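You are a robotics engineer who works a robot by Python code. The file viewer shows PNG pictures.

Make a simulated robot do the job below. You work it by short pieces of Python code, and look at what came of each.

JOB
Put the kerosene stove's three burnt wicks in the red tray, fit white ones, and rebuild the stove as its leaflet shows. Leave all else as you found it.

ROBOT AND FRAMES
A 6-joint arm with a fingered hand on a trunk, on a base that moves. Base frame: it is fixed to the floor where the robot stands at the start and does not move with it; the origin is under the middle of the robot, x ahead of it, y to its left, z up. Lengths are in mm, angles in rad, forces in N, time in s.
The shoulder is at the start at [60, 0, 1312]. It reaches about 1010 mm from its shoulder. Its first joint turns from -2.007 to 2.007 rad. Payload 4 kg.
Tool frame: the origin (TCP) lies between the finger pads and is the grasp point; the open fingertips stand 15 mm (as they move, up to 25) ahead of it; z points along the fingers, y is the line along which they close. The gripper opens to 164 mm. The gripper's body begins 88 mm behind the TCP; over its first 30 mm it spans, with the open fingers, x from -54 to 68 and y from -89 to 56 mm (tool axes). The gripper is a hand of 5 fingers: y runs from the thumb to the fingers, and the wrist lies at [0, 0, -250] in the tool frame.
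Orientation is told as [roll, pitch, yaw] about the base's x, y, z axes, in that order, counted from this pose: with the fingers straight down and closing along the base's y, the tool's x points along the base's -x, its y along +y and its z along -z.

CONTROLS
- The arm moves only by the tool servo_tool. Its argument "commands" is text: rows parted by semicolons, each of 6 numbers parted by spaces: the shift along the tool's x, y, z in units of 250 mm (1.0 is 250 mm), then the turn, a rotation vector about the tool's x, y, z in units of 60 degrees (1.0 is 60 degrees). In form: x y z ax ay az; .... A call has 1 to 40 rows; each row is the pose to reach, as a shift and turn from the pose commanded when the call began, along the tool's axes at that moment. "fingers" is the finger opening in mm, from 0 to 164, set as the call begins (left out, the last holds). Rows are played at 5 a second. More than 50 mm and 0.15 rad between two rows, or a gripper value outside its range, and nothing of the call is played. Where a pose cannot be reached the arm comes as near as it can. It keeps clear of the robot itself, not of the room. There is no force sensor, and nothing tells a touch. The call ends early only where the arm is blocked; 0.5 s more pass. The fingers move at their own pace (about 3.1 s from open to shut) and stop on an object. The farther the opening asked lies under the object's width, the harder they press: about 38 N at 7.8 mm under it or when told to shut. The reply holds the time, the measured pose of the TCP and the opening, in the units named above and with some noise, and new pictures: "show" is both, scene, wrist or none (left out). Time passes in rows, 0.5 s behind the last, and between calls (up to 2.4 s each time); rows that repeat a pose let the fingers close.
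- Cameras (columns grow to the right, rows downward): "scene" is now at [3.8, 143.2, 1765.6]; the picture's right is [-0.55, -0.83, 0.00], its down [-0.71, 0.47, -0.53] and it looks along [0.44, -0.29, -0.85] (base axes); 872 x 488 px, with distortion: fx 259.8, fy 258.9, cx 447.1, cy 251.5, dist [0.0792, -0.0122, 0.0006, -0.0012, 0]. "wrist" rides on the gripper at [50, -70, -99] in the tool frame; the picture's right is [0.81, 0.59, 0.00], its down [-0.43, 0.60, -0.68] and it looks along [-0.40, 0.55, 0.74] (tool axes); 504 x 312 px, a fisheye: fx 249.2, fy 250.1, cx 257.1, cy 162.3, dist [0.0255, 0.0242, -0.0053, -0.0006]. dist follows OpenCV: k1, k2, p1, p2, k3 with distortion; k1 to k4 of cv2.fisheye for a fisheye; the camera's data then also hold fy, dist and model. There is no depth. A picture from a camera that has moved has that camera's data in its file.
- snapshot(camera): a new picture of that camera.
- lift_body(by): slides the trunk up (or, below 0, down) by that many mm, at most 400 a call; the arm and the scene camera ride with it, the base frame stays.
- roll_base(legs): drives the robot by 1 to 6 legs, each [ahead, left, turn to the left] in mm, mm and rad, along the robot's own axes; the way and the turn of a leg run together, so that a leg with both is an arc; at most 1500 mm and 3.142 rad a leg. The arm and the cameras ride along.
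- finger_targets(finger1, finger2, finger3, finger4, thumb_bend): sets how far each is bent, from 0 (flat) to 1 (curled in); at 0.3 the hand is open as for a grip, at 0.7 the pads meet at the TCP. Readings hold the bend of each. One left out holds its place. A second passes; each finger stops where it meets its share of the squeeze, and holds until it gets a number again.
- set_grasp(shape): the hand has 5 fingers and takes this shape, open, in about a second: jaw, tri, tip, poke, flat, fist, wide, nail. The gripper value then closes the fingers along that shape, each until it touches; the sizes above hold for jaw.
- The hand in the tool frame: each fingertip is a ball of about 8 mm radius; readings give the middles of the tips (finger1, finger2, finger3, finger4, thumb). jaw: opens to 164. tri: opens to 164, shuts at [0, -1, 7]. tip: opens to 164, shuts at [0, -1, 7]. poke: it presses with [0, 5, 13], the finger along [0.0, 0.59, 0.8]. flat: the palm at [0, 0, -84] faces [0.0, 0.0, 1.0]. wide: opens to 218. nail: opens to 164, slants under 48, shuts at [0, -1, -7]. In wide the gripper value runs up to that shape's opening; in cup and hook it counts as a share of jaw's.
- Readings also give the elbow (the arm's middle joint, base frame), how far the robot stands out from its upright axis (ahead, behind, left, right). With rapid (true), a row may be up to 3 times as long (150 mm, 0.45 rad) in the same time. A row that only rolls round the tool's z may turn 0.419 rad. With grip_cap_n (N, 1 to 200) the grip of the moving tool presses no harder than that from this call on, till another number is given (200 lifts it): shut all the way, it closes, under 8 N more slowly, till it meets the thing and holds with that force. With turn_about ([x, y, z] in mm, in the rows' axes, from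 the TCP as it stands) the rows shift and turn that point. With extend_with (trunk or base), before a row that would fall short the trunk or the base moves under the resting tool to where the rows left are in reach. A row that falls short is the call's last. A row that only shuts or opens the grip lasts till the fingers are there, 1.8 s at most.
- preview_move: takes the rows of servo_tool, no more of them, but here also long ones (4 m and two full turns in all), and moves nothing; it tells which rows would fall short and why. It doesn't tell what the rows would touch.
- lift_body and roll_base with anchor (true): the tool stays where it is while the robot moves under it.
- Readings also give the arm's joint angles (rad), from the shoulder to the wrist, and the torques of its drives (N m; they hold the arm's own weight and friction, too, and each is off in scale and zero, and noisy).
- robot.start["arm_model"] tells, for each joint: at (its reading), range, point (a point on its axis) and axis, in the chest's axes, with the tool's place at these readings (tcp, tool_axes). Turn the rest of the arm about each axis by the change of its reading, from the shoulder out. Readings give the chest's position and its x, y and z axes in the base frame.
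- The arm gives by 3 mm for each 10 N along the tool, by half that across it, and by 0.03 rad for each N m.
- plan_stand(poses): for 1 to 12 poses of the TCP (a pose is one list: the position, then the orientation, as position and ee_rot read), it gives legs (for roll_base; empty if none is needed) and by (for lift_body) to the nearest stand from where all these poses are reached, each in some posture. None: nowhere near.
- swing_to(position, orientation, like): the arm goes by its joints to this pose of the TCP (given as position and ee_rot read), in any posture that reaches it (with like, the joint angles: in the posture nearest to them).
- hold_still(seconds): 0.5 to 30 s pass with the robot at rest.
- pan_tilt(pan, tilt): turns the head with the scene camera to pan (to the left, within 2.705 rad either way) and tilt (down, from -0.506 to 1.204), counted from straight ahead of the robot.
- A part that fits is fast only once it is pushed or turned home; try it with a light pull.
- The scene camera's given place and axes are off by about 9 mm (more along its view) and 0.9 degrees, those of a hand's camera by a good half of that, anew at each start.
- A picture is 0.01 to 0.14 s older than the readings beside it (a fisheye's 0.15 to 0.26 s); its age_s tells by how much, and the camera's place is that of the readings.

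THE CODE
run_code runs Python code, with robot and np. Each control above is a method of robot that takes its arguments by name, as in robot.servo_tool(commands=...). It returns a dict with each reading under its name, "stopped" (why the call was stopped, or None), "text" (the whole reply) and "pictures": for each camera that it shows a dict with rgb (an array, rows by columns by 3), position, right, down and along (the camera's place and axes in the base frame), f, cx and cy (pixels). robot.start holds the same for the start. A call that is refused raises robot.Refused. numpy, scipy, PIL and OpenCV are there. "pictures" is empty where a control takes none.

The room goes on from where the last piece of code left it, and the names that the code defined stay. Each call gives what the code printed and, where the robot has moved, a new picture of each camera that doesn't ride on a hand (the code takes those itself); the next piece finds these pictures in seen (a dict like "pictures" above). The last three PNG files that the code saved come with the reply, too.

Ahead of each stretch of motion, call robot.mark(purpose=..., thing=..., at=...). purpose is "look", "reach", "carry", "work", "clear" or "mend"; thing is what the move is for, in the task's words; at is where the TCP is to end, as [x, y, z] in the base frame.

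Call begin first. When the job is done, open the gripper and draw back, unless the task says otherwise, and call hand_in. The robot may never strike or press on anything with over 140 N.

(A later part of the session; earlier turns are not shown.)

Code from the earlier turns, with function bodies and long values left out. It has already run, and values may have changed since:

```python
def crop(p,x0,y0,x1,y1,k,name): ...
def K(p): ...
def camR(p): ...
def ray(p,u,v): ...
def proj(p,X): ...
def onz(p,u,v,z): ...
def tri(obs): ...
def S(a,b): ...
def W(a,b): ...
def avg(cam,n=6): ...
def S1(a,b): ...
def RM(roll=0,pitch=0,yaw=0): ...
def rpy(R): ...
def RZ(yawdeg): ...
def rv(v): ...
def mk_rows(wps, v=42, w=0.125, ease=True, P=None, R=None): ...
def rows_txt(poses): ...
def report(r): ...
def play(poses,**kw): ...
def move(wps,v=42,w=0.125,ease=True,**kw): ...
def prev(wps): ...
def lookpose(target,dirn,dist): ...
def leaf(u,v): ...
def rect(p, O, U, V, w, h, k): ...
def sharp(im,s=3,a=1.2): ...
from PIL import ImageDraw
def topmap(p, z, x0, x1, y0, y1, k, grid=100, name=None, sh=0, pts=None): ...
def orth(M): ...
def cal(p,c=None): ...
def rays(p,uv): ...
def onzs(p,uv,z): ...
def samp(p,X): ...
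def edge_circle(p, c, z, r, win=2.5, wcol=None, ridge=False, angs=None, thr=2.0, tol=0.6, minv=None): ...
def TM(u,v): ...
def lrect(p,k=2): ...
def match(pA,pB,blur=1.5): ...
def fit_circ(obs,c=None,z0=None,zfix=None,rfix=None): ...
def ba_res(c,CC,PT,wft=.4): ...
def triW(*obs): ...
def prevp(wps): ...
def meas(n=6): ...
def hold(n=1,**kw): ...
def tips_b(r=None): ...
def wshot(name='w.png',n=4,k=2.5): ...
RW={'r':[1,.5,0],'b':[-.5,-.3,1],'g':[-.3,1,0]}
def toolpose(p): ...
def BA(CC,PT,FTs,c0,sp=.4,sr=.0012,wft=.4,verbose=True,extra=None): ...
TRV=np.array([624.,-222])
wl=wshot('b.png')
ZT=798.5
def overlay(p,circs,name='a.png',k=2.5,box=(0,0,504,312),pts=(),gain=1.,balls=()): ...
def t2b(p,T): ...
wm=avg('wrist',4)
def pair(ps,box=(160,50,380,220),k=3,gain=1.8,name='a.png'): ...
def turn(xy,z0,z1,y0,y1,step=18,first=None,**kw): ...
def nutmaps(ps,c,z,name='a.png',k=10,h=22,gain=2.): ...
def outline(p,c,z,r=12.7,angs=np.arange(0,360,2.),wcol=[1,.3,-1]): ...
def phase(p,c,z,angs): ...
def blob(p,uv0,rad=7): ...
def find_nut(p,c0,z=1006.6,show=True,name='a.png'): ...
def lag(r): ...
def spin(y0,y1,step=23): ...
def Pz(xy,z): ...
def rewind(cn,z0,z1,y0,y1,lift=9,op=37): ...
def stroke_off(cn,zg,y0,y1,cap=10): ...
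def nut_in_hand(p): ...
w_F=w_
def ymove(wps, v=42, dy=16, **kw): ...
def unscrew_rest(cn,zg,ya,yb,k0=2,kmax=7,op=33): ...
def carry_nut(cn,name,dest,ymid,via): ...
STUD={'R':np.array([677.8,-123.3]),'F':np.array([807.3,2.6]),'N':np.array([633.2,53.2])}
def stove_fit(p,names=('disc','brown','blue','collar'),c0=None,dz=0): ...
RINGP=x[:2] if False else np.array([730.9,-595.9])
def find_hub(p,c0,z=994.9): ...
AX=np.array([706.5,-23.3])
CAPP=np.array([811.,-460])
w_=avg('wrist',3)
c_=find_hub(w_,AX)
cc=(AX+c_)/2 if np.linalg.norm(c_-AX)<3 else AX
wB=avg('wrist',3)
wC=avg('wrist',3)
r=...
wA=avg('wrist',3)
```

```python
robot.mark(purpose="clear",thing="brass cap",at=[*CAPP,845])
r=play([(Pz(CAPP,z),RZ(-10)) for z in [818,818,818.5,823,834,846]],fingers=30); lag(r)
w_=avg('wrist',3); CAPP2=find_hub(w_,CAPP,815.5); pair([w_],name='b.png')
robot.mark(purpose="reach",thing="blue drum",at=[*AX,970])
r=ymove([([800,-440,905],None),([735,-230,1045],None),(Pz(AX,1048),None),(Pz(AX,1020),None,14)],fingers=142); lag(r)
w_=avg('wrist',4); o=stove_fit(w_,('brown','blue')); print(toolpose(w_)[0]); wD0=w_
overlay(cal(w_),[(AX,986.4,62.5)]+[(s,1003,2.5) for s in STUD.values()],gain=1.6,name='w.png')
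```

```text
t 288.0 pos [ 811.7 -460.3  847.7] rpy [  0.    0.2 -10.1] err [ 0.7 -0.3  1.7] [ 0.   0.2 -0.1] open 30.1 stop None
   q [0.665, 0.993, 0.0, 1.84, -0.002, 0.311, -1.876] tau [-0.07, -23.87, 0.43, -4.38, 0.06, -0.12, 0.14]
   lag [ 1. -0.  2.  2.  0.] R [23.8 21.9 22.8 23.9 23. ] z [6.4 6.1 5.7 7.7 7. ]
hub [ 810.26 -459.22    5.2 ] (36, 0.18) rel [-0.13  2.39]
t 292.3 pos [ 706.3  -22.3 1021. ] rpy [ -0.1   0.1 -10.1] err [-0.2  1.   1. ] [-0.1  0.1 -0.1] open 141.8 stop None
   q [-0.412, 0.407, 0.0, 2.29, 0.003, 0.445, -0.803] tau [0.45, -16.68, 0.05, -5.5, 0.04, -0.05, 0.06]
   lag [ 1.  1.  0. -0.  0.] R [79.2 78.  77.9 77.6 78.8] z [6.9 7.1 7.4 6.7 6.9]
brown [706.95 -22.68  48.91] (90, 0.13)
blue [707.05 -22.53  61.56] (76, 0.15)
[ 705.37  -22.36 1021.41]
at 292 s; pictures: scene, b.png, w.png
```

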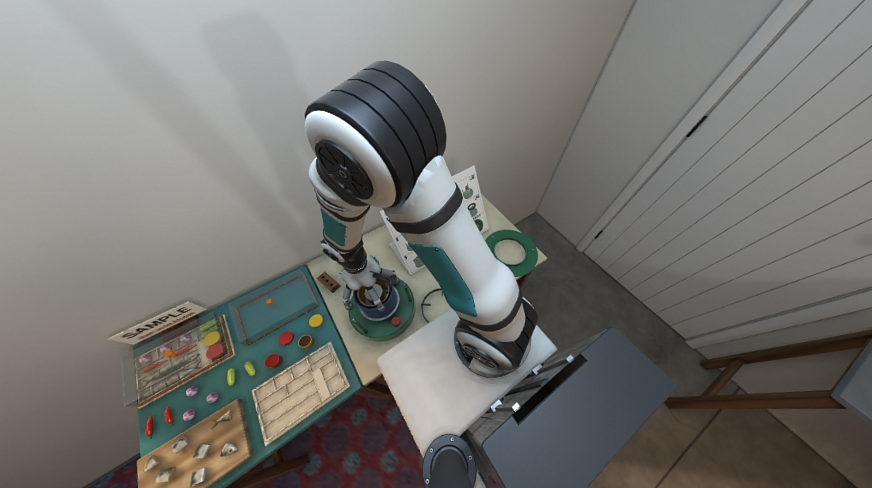

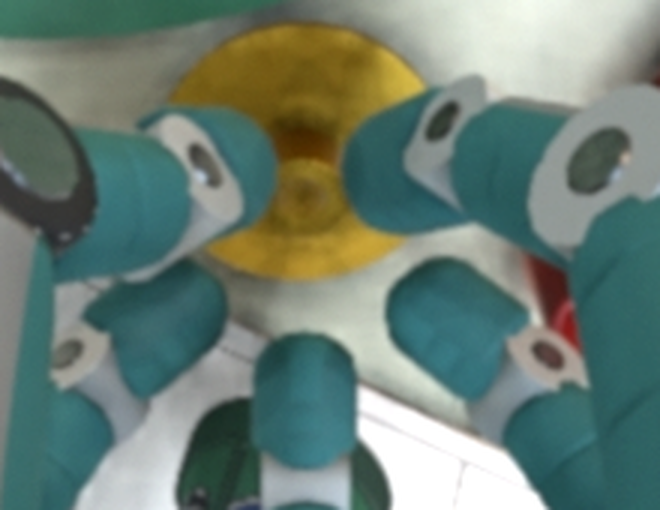

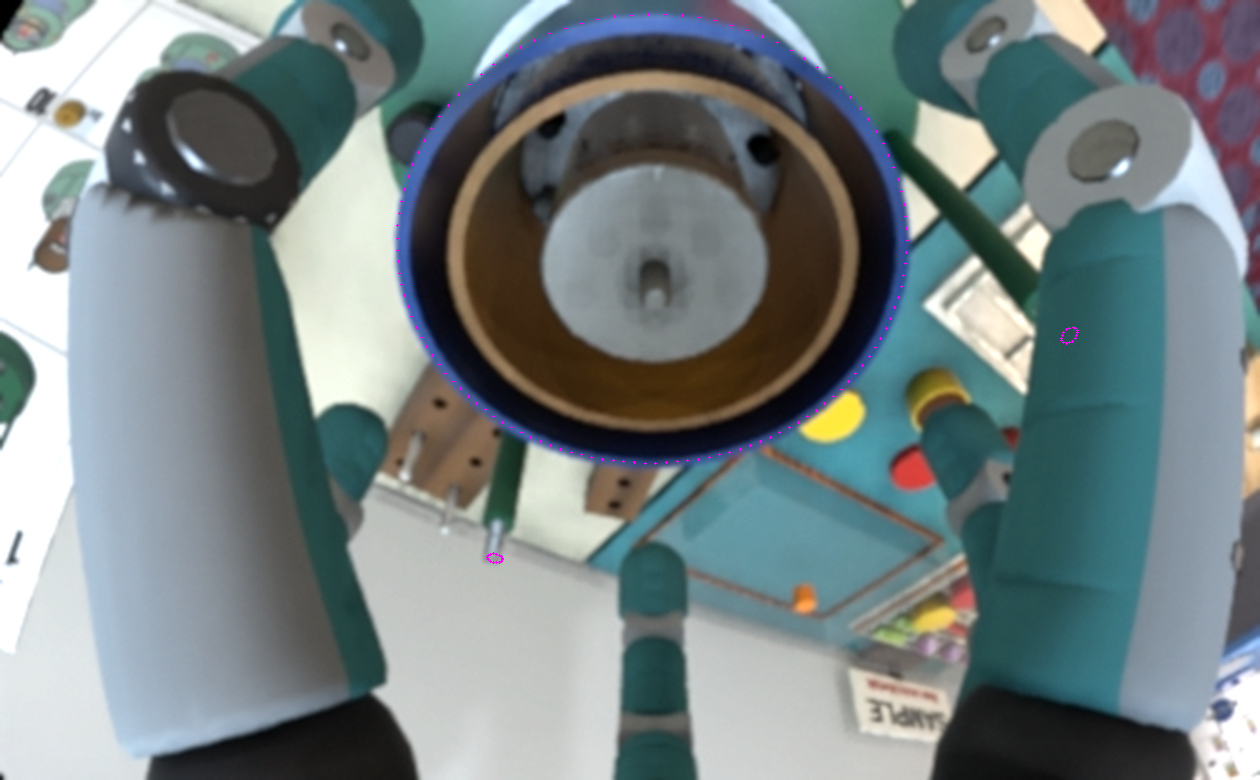

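```python
AX=np.array([706.6,-22.9])
r=ymove([(Pz(AX,990),-4,14),(Pz(AX,973),-4,8)],ease=False)
r=hold(4,fingers=105,grip_cap_n=22); lag(r)
wA=avg('wrist',3); print(toolpose(wA)[0]); wD1=wA; DZ0=(toolpose(wA)[0][2]+r['position'][2])/2
robot.mark(purpose="carry",thing="blue drum",at=[*RINGP,905])
r=ymove([(Pz(AX,985),None,2.5)],ease=False); lag(r)
wB=avg('wrist',3); print(toolpose(wB)[0])
pair([wA,wB],box=(100,0,440,260),k=2)
```

```text
t 293.8 pos [707.7 -22.1 973.1] rpy [ 0.   0.2 -4.2] err [1.1 0.8 0.1] [ 0.   0.2 -0.2] open 141.8 stop None
   q [-0.408, 0.543, 0.0, 2.267, 0.014, 0.332, -0.918] tau [-0.14, -16.82, -0.01, -4.61, 0.16, -0.14, 0.05]
t 295.5 pos [707.7 -22.3 972.8] rpy [ 0.   0.1 -4.2] err [ 1.1  0.6 -0.2] [ 0.   0.1 -0.2] open 119.0 stop None
   q [-0.41, 0.543, 0.0, 2.267, 0.01, 0.332, -0.915] tau [-0.13, -17.5, 0.24, -4.23, 0.14, -0.05, 0.21]
   lag [-1.  0. -0.  0.  0.] R [68.6 65.9 65.6 67.  67.6] z [6.9 7.2 7.1 7.8 7.3]
[706.43 -22.2  972.48]
t 296.8 pos [707.3 -24.1 985.5] rpy [ 0.   0.2 -4.2] err [ 0.7 -1.2  0.5] [ 0.   0.2 -0.2] open 118.7 stop None
   q [-0.407, 0.508, 0.0, 2.276, 0.014, 0.358, -0.92] tau [0.29, -17.36, 0.07, -4.84, 0.17, -0.08, 0.06]
   lag [-1. -0. -0.  0.  0.] R [68.6 67.4 65.6 67.  67.6] z [6.9 7.  7.1 7.8 7.3]
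[704.6  -23.36 983.63]
at 297 s; pictures: scene, a.png
```

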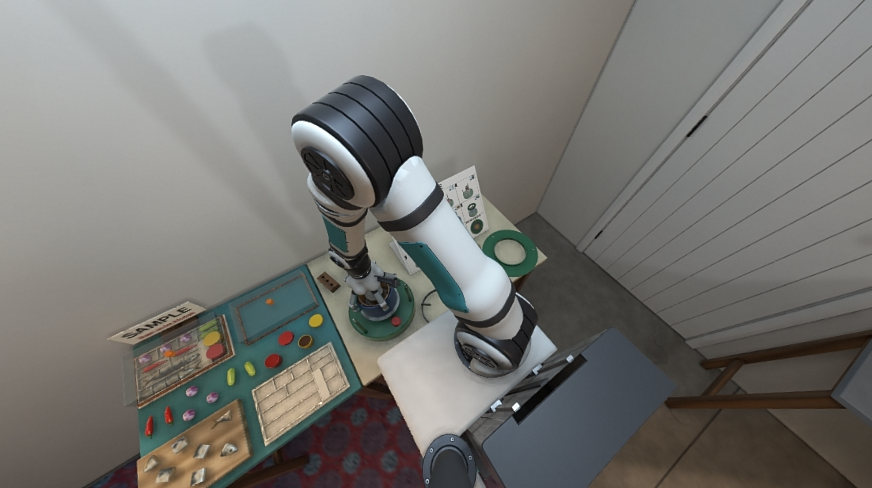

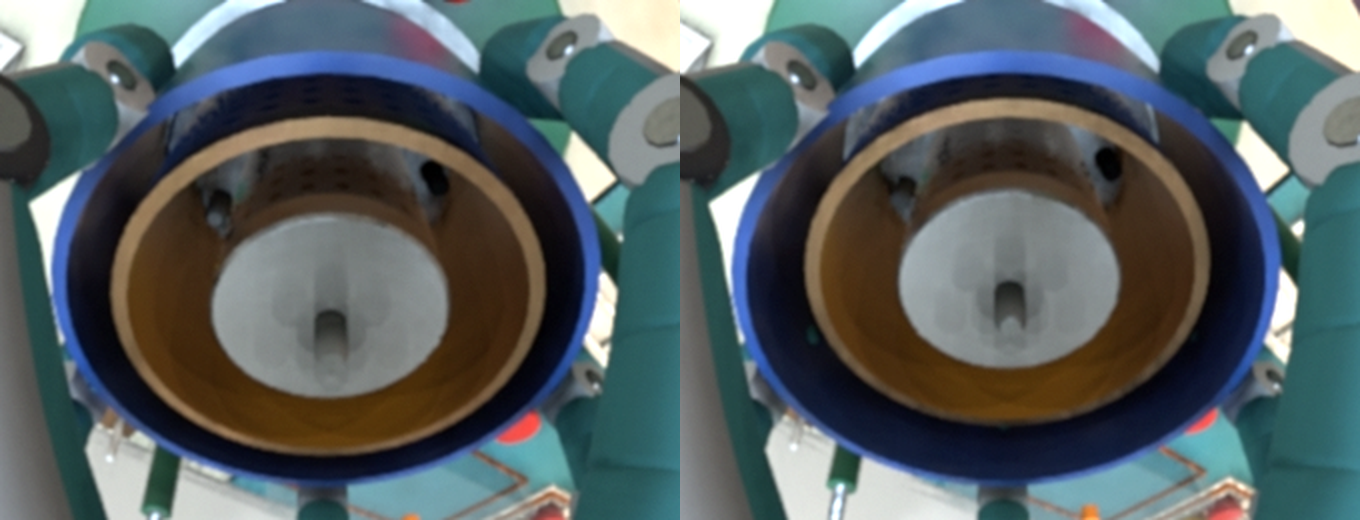

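```python
r=ymove([(Pz(AX,1010),None,12),(Pz(AX,1135),None,24),([720,-200,1140],None,36),([732,-520,1040],None,40),(Pz(RINGP,985),None,30),(Pz(RINGP,945),None,16)]); lag(r)
wA=avg('wrist',4); print(toolpose(wA)[0]); wD2=wA
zt=toolpose(wA)[0][2]+986.4-DZ0
x,uv,q=edge_circle(cal(wA),RINGP,zt,60.9,wcol=RW['b'],ridge=True,win=3,tol=.5); print(x,q)
overlay(cal(wA),[(RINGP,812.5,67.5),(x[:2],zt-110,62.5),(x[:2],zt-125,62.5)],gain=1.6,name='w.png')
```

```text
t 303.3 pos [ 730.5 -595.1  945.7] rpy [-0.1  0.  -4.2] err [-0.4  0.8  0.7] [-0.1  0.  -0.2] open 118.5 stop None
   q [0.988, 0.77, 0.0, 1.897, -0.003, 0.473, -2.299] tau [-0.5, -22.92, 0.18, -6.19, 0.04, -0.19, 0.15]
   lag [-1. -1. -0.  1.  0.] R [68.6 66.7 65.6 66.8 67.6] z [6.9 7.  7.1 7.8 7.3]
[ 731.1  -596.65  943.93]
[ 732.44 -597.16   61.12] (58, 0.19)
at 303 s; pictures: scene, w.png
```

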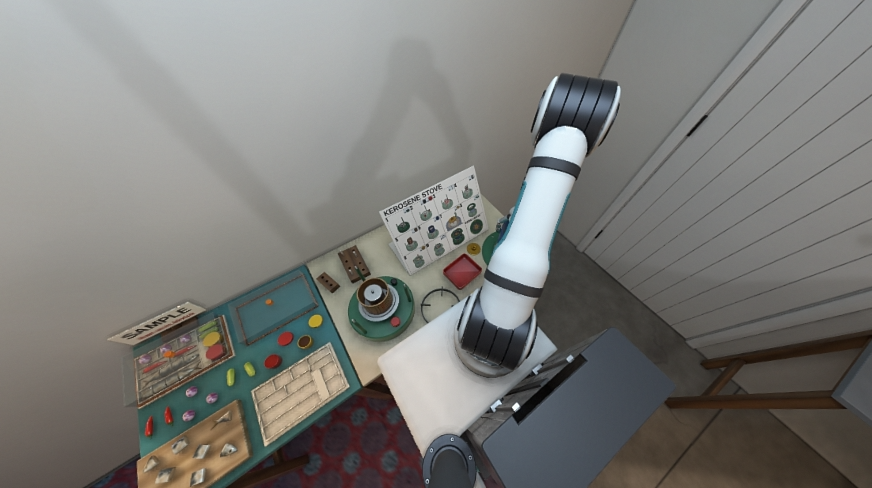

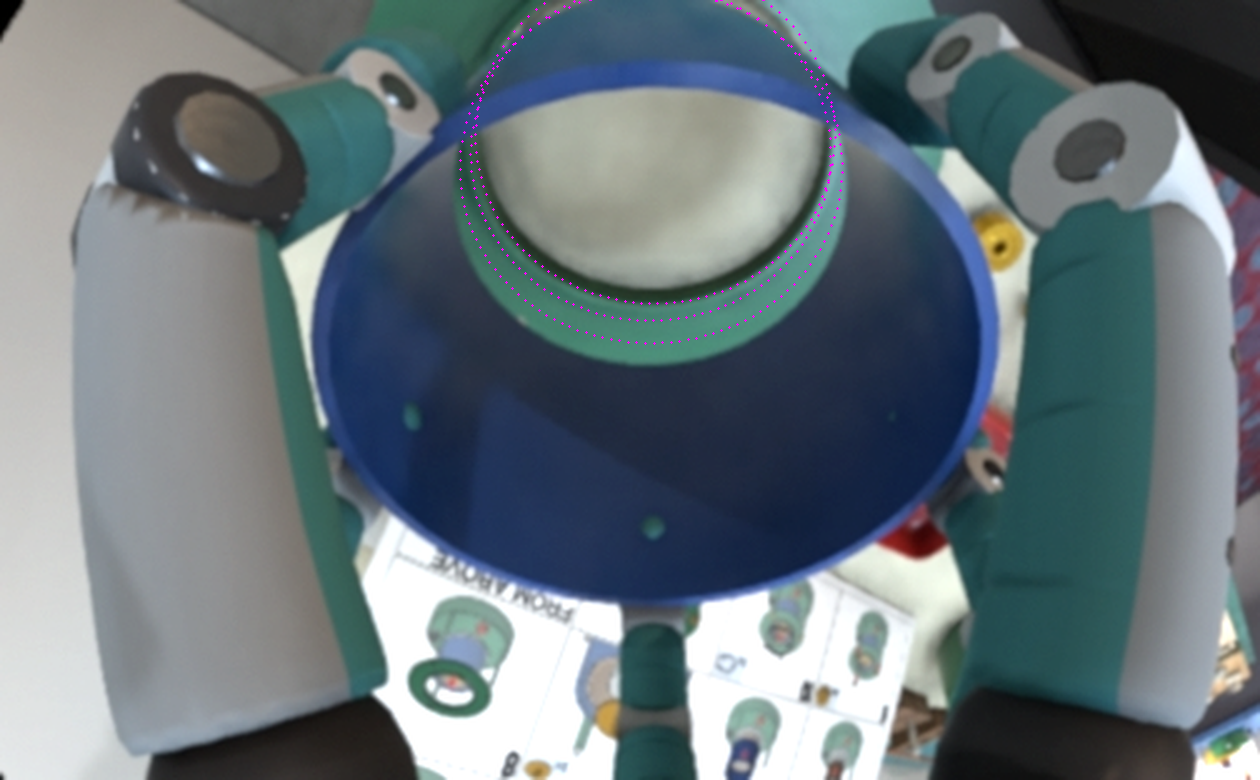

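```python
xb,uv,q=edge_circle(cal(wA),x[:2],zt-93,59.4,wcol=[-.2,1,-.3],win=4,tol=.5,angs=50+np.arange(-85,86,3)); print(xb,q)
g,e=fit_circ([(wA,uv)],z0=zt-93,rfix=59.4); print(g,'height',zt-g[2],'top centre',x[:2])
HD=zt-g[2]
zr=ZT+HD-(986.4-DZ0); print(zr)
DRUM=RINGP-(x[:2]-toolpose(wA)[0][:2])*.7
r=ymove([(Pz(DRUM,zr+20),None,16),(Pz(DRUM,zr+6),None,7),(Pz(DRUM,zr-2),None,3)],ease=False); lag(r)
wD3=avg('wrist',4); print(toolpose(wD3)[0])
pair([wD3],box=(0,0,504,312),k=2.5,name='w.png')
```

```text
[ 732.73 -597.9    59.83] (57, 0.15)
[ 732.41 -598.29  865.88   59.4 ] height 91.81217038741295 top centre [ 732.44 -597.16]
876.5516328164242
t 305.5 pos [ 730.7 -595.7  875.8] rpy [ 0.1  0.  -4.2] err [ 0.7 -0.2  1.2] [ 0.1 -0.  -0.2] open 117.5 stop None
   q [0.988, 0.941, 0.0, 1.824, -0.002, 0.375, -2.3] tau [0.26, -24.02, 0.24, -5.63, 0.16, -0.2, 0.09]
   lag [-1. -1.  1.  2.  0.] R [68.2 66.8 65.1 65.  67.6] z [7.3 7.2 7.1 6.8 7.3]
[ 729.39 -595.38  877.26]
at 306 s; pictures: scene, w.png
```

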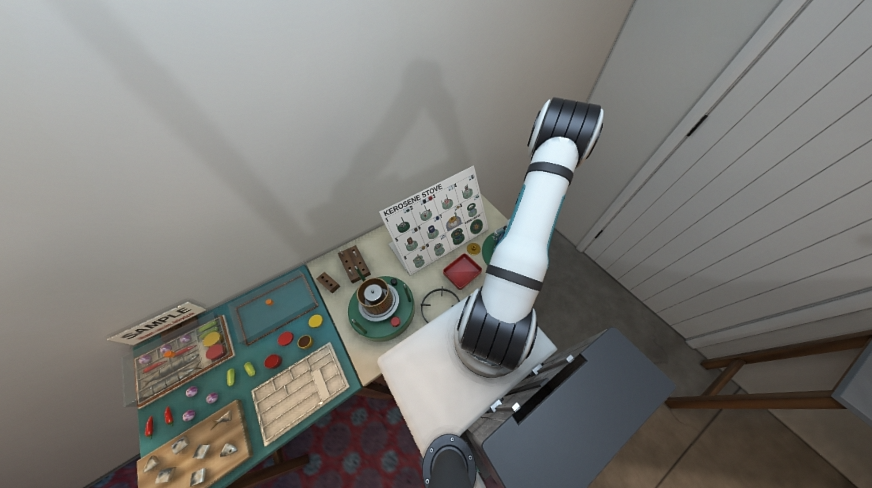

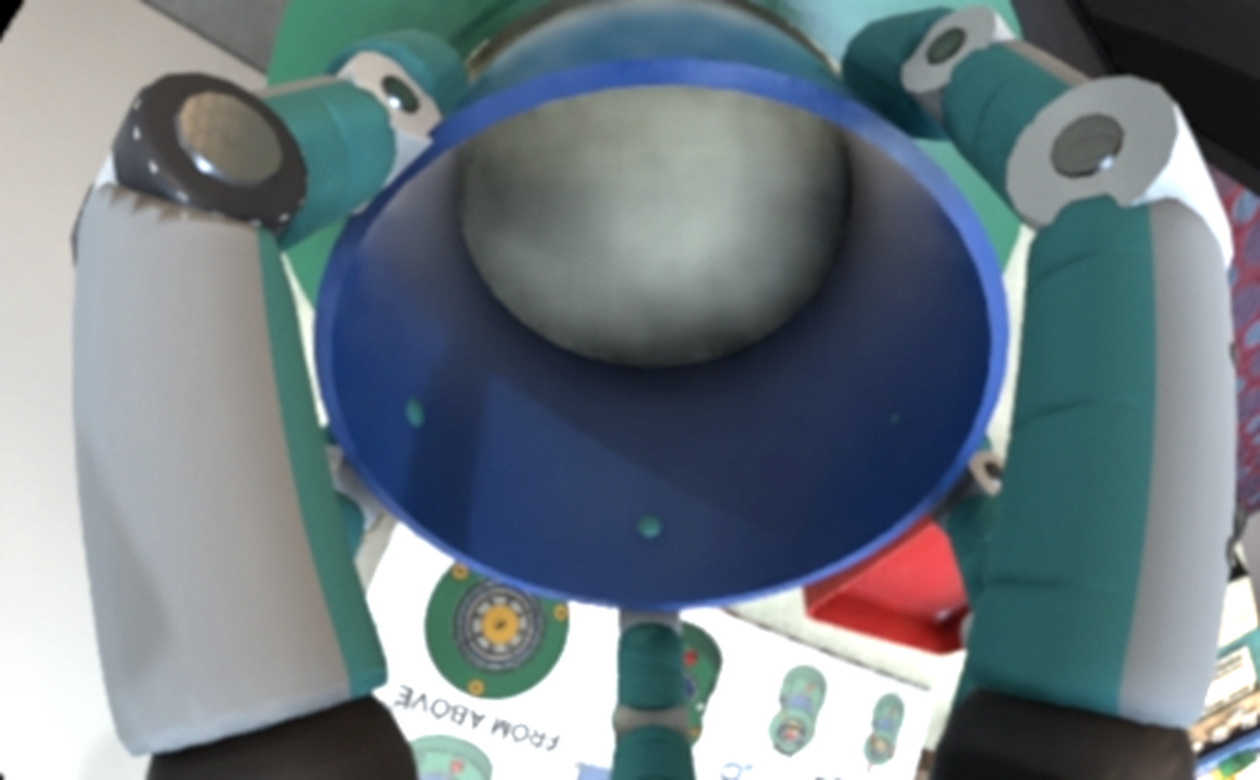

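```python
robot.mark(purpose="clear",thing="blue drum",at=[*DRUM,930])
r=play([(Pz(DRUM,z),RZ(-4)) for z in [876,876,876.5,884,902,922]],fingers=142); lag(r)
w_=avg('wrist',3); x,uv,q=edge_circle(cal(w_),DRUM,ZT+HD,60.9,wcol=RW['b'],ridge=True,win=4,tol=.5); print(x,q); DRUMP=x[:2]
robot.mark(purpose="reach",thing="brown sleeve",at=[*AX,970])
r=ymove([([732,-560,965],None),([722,-230,1045],None),(Pz(AX,1048),None),(Pz(AX,1018),None,14)],fingers=118); lag(r)
w_=avg('wrist',4); o=stove_fit(w_,('brown',)); print(toolpose(w_)[0]); wE0=w_
overlay(cal(w_),[(AX,982.9,50),(AX,894.5,62.5)],gain=1.6,name='w.png')
```

```text
t 307.6 pos [ 729.8 -595.1  921.4] rpy [-0.1  0.  -4.2] err [-0.2  0.4 -0.6] [-0.1  0.  -0.2] open 143.0 stop None
   q [0.986, 0.822, 0.0, 1.883, -0.003, 0.435, -2.297] tau [0.08, -22.26, 0.13, -5.94, 0.12, -0.16, 0.13]
   lag [-0.  0.  1.  1.  0.] R [79.  79.8 78.6 79.2 79.5] z [6.3 6.6 7.  6.7 7.2]
[ 730.38 -595.93   61.24] (86, 0.14)
t 312.3 pos [ 705.8  -21.6 1018.3] rpy [-0.2  0.  -4.2] err [-0.8  1.3  0.3] [-0.2  0.  -0.2] open 117.4 stop None
   q [-0.414, 0.412, 0.0, 2.292, -0.003, 0.438, -0.897] tau [-0.2, -15.94, -0.04, -5.41, 0.16, -0.18, 0.16]
   lag [ 0.  0. -0. -0.  0.] R [66.4 66.5 65.9 66.6 67.1] z [6.6 6.9 7.1 6.7 5.9]
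brown [706.12 -23.    48.54] (67, 0.17)
[ 704.73  -22.62 1017.96]
at 312 s; pictures: scene, w.png
```

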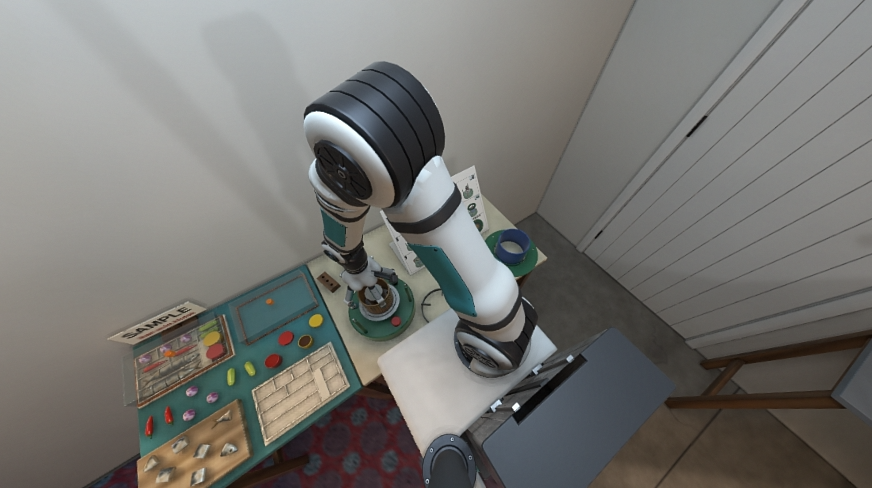

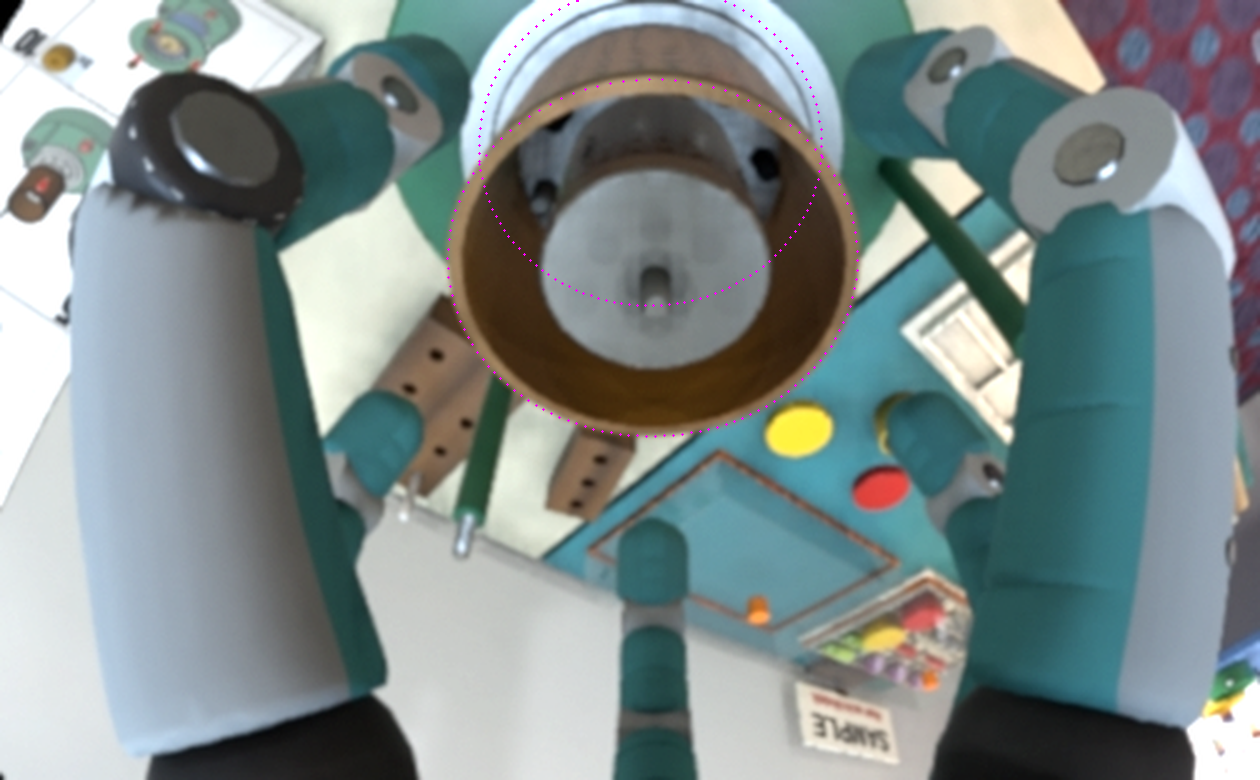

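```python
x,uv,q=edge_circle(cal(w_F),TRV,808.5,75,wcol=[-1,-1,-1],ridge=True,win=6,tol=.7); print('trivet',x,q)
x2,uv,q=edge_circle(cal(wl),TRV,808.5,77,wcol=[-1,-1,-1],win=4,tol=.5); print('trivet',x2,q)
BRN=np.array([756.,-214])
I=topmap(cal(wm),800,600,900,-380,-80,3.5,grid=50); d=ImageDraw.Draw(I)
u,v=(-80-BRN[1])*3.5,(900-BRN[0])*3.5; d.ellipse([u-175,v-175,u+175,v+175],outline=(255,0,255)); I.save('b.png')
r=ymove([(Pz(AX,987),None,14),(Pz(AX,970),None,8)],ease=False)
r=hold(4,fingers=80,grip_cap_n=22); lag(r)
wA=avg('wrist',3); wE1=wA; BZ0=(toolpose(wA)[0][2]+r['position'][2])/2; print(toolpose(wA)[0],BZ0)
robot.mark(purpose="carry",thing="brown sleeve",at=[*BRN,875])
r=ymove([(Pz(AX,982),None,2.5)],ease=False); lag(r)
wB=avg('wrist',3); print(toolpose(wB)[0])
pair([wA,wB],box=(100,0,440,260),k=2)
```

```text
trivet [ 623.98 -221.77   73.84] (50, 0.28)
trivet [ 623.02 -221.31   77.87] (60, 0.14)
t 313.8 pos [708.  -22.2 970.5] rpy [-0.2  0.  -4.2] err [1.4 0.7 0.5] [-0.2  0.  -0.2] open 117.4 stop None
   q [-0.412, 0.55, 0.0, 2.265, -0.007, 0.326, -0.895] tau [0.19, -17.42, 0.03, -4.55, 0.22, -0.2, 0.11]
t 315.5 pos [708.  -22.4 970.2] rpy [-0.2  0.  -4.2] err [1.4 0.5 0.2] [-0.2  0.  -0.2] open 92.9 stop None
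   q [-0.412, 0.552, 0.0, 2.265, -0.007, 0.326, -0.895] tau [-0.05, -17.81, -0.16, -4.59, 0.1, 0.0, 0.16]
   lag [-0.  1.  0. -0.  0.] R [55.  54.9 53.7 54.3 54.5] z [7.  5.8 6.  6.2 5.9]
[705.69 -23.9  968.69] 969.4469034554129
t 316.8 pos [704.8 -23.7 982.5] rpy [-0.2  0.  -4.2] err [-1.8 -0.8  0.5] [-0.2  0.  -0.2] open 92.9 stop None
   q [-0.415, 0.517, 0.0, 2.274, -0.005, 0.353, -0.894] tau [0.11, -17.03, -0.12, -5.15, 0.13, 0.05, 0.17]
   lag [-0.  1.  0. -0.  0.] R [55.  54.9 53.7 54.3 54.5] z [7.  5.8 6.  6.2 5.9]
[705.56 -22.69 981.8 ]
at 317 s; pictures: scene, b.png, a.png
```

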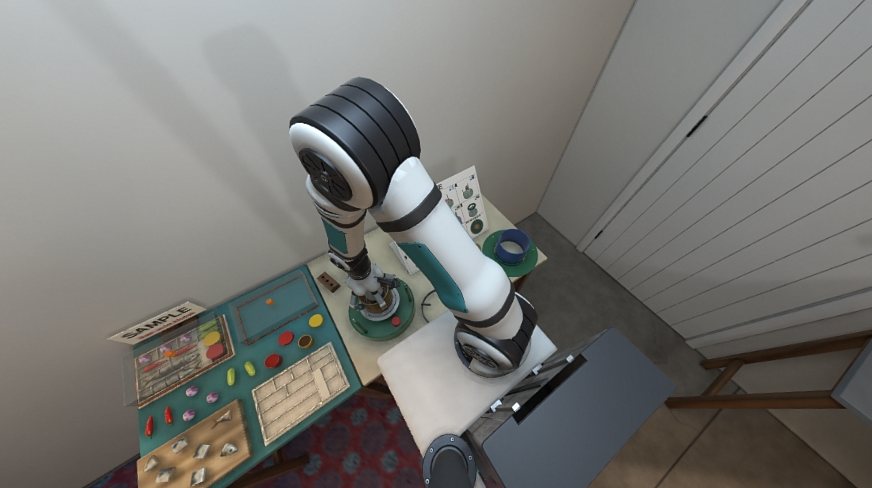

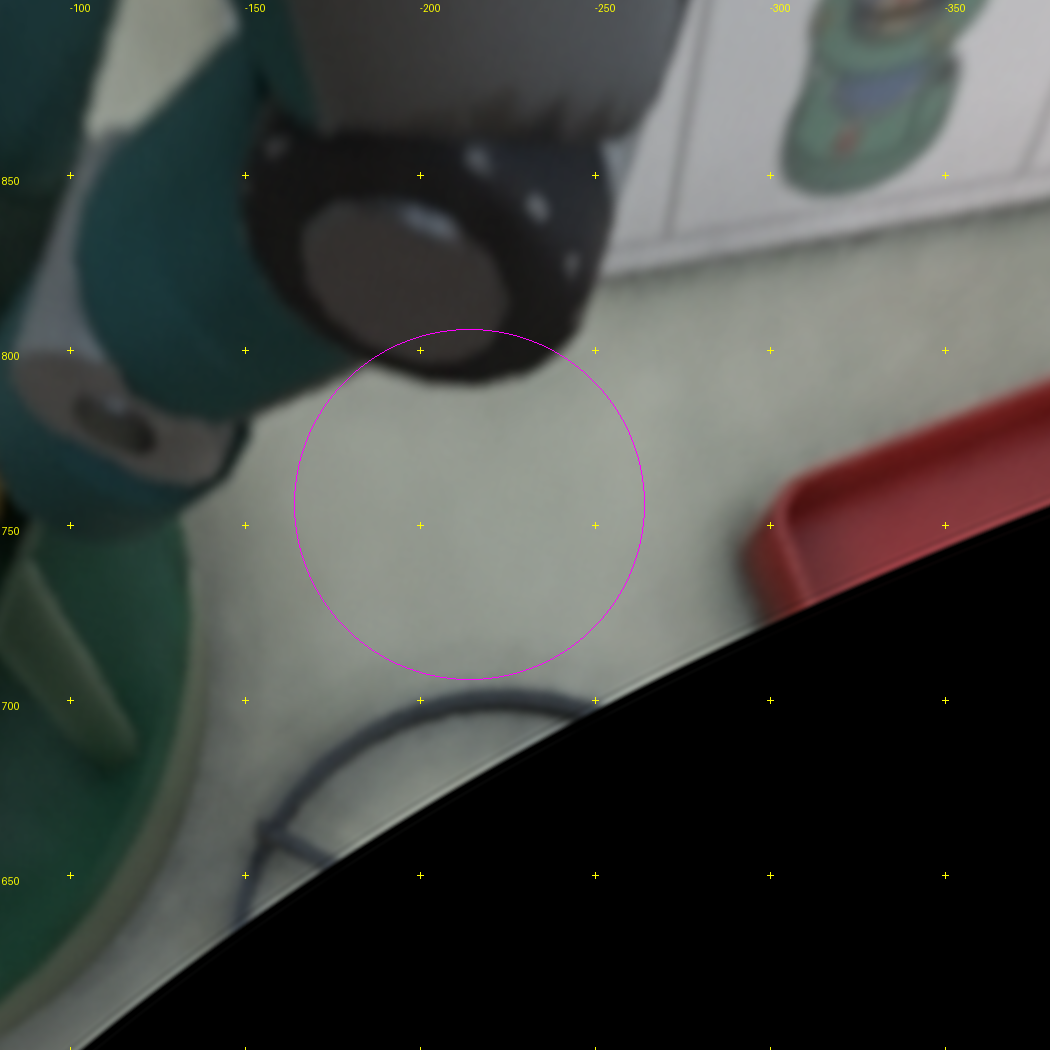

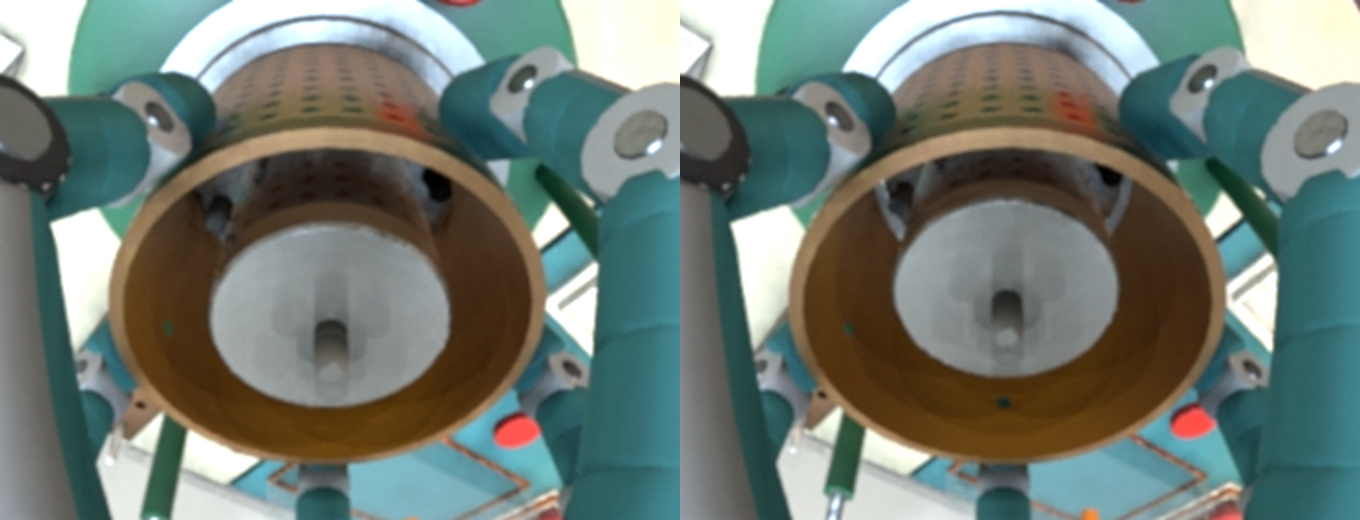

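```python
BRN=np.array([757.5,-220])
r=ymove([(Pz(AX,1005),None,12),(Pz(AX,1110),None,24),([748,-190,1110],None,34),(Pz(BRN,1060),None,30),(Pz(BRN,940),None,30),(Pz(BRN,918),None,14)]); lag(r)
wA=avg('wrist',4); print(toolpose(wA)[0]); wE2=wA
zt=toolpose(wA)[0][2]+982.9-BZ0
x,uv,q=edge_circle(cal(wA),BRN,zt,48.5,wcol=RW['r'],ridge=True,win=3,tol=.5); print(x,q)
xb,uv,q=edge_circle(cal(wA),x[:2],zt-88,47,wcol=[0,.5,1],win=4,tol=.5,angs=50+np.arange(-85,86,3)); print(xb,q)
g,e=fit_circ([(wA,uv)],z0=zt-88,rfix=47); print(g,'height',zt-g[2])
overlay(cal(wA),[(BRN,800,50),(g[:2],g[2],47)],gain=1.6,name='w.png')
```

```text
t 321.2 pos [ 756.9 -219.9  918.4] rpy [-0.2  0.  -4.2] err [-0.6  0.1  0.4] [-0.2  0.  -0.2] open 92.9 stop None
   q [0.131, 0.691, 0.0, 2.265, -0.014, 0.185, -1.433] tau [-0.19, -18.19, 0.02, -2.88, 0.14, -0.18, 0.12]
   lag [ 0. -1.  0.  0.  0.] R [55.4 55.6 53.7 53.3 54.5] z [5.9 5.8 6.  6.2 5.9]
[ 754.77 -220.73  916.51]
[ 756.29 -219.97   48.56] (41, 0.21)
[ 757.44 -218.57   48.78] (46, 0.12)
[ 755.69 -220.84  847.99   47.  ] height 81.96813934936608
at 321 s; pictures: scene, w.png
```

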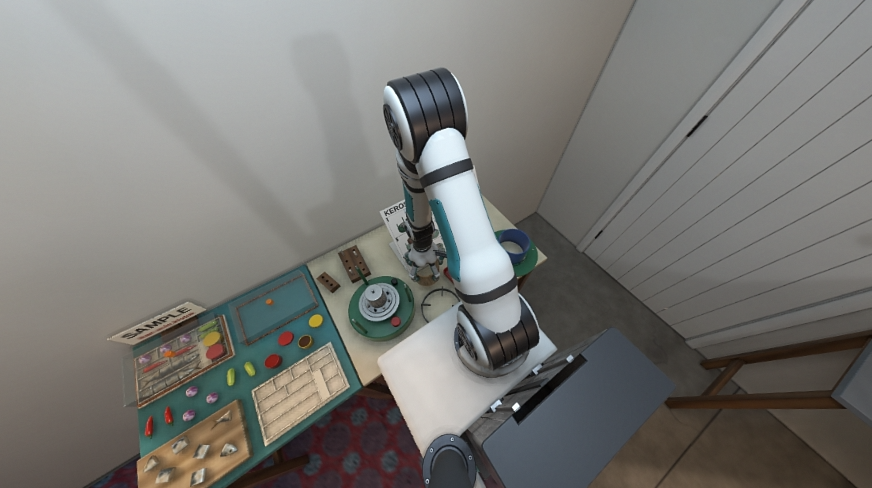

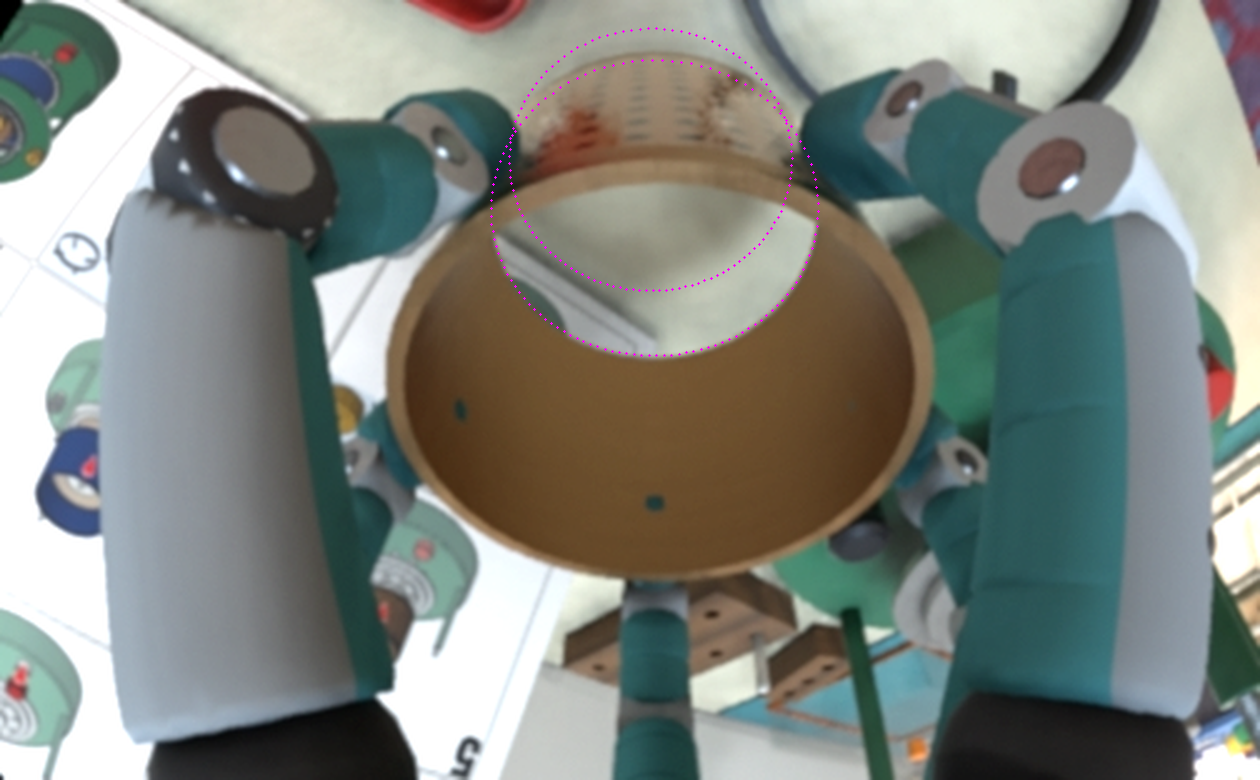

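```python
HB=82.; zr=ZT+HB-(982.9-BZ0); print(zr)
r=ymove([(Pz(BRN,zr+18),None,16),(Pz(BRN,zr+6),None,6),(Pz(BRN,zr-2),None,3)],ease=False); lag(r)
wE3=avg('wrist',4); print(toolpose(wE3)[0])
pair([wE3],box=(0,0,504,312),k=2.5,name='w.png')
```

```text
867.0469034554129
t 323.1 pos [ 756.9 -220.1  867.7] rpy [-0.2  0.1 -4.2] err [-0.6 -0.1  2.7] [-0.2  0.1 -0.2] open 92.9 stop None
   q [0.131, 0.846, 0.0, 2.196, -0.03, 0.101, -1.415] tau [0.25, -17.36, 0.15, -2.81, 0.08, -0.2, 0.09]
   lag [ 0. -1.  0.  0.  0.] R [55.4 55.6 53.7 53.3 54.5] z [5.9 5.8 6.  6.2 5.9]
[ 756.91 -220.31  866.85]
at 323 s; pictures: scene, w.png
```

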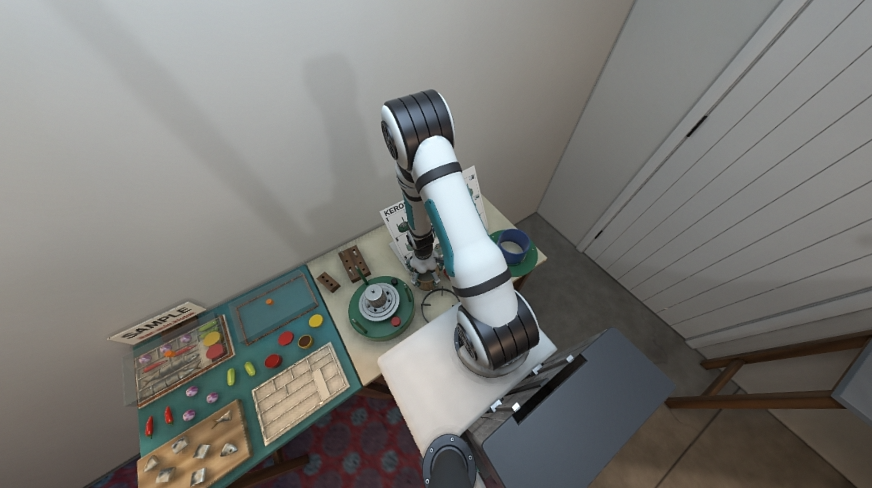

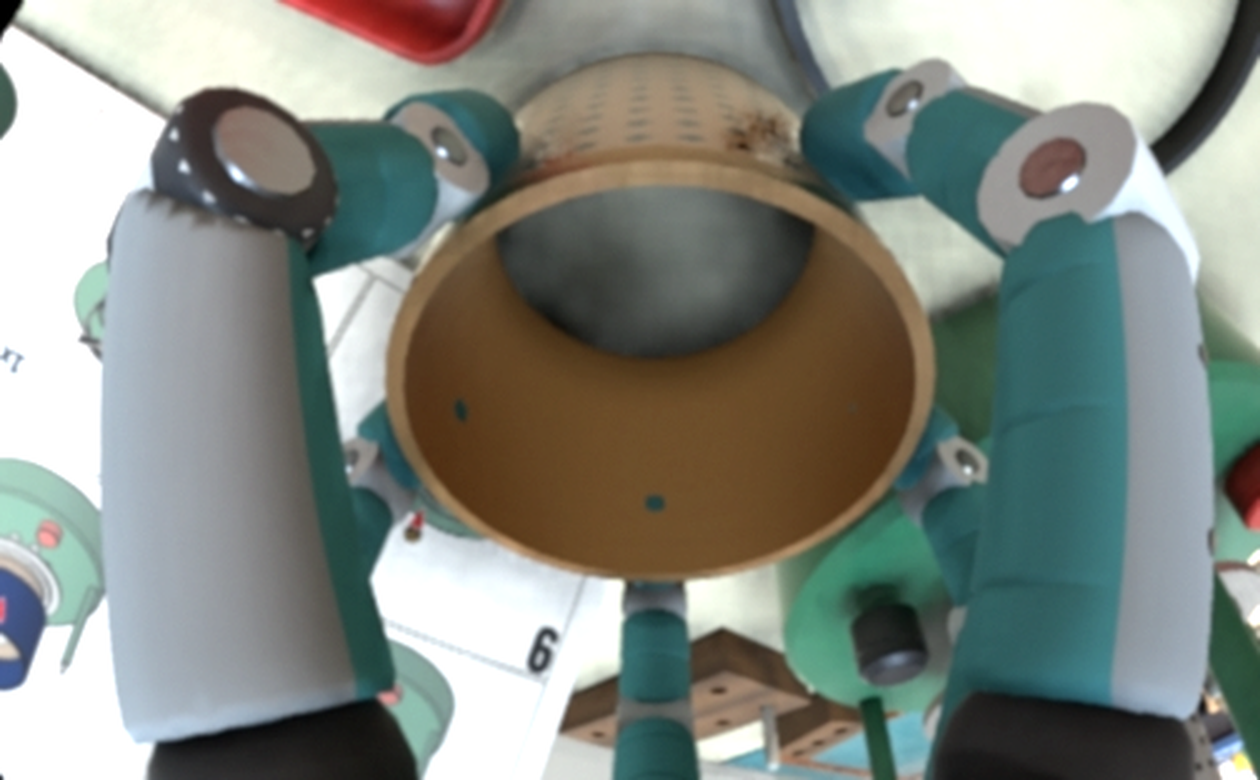

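```python
robot.mark(purpose="clear",thing="brown sleeve",at=[*BRN,915])
r=play([(Pz(BRN,z),RZ(-4)) for z in [867,867,867.5,875,893,915]],fingers=114); lag(r)
w_=avg('wrist',3); x,uv,q=edge_circle(cal(w_),BRN,ZT+HB,48.5,wcol=RW['r'],ridge=True,win=4,tol=.5); print(x,q); BRNP=x[:2]
robot.mark(purpose="reach",thing="grey inner sleeve",at=[*AX,965])
r=ymove([([752,-205,1020],None),([735,-130,1048],None),(Pz(AX,1045),None),(Pz(AX,1012),None,14)],fingers=80); lag(r)
w_=avg('wrist',6); wI0=w_; print(toolpose(w_)[0])
x,uv,q=edge_circle(cal(w_),AX,978,30,win=3,tol=.5); print(x,q)
overlay(cal(w_),[(AX,978,30)],gain=1.5,name='w.png')
topmap(cal(w_),903,620,790,-110,60,6,grid=20,name='a.png',sh=5)
```

```text
t 324.8 pos [ 756.3 -221.3  915.8] rpy [-0.2  0.  -4.2] err [-1.2 -1.3  0.8] [-0.2  0.  -0.2] open 112.3 stop None
   q [0.133, 0.696, 0.0, 2.264, -0.016, 0.18, -1.431] tau [-0.19, -18.16, 0.34, -3.3, 0.17, -0.02, 0.02]
   lag [-0.  0.  1. -0.  0.] R [65.3 65.5 63.8 64.5 65.8] z [6.6 6.7 5.6 7.1 6.6]
[ 757.56 -219.65   48.92] (44, 0.19)
t 327.3 pos [ 708.8  -23.  1013.4] rpy [-0.2  0.1 -4.2] err [ 2.2 -0.1  1.4] [-0.2  0.1 -0.2] open 80.2 stop None
   q [-0.412, 0.433, 0.0, 2.285, -0.005, 0.426, -0.899] tau [0.28, -16.16, -0.03, -5.66, 0.18, -0.08, 0.07]
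   lag [ 0. -0.  0.  0. -1.] R [48.2 47.7 48.2 47.1 48.8] z [6.7 6.6 7.7 7.  5.7]
[ 706.7   -22.65 1011.78]
[706.11 -23.1   28.02] (65, 0.17)
at 327 s; pictures: scene, w.png, a.png
```

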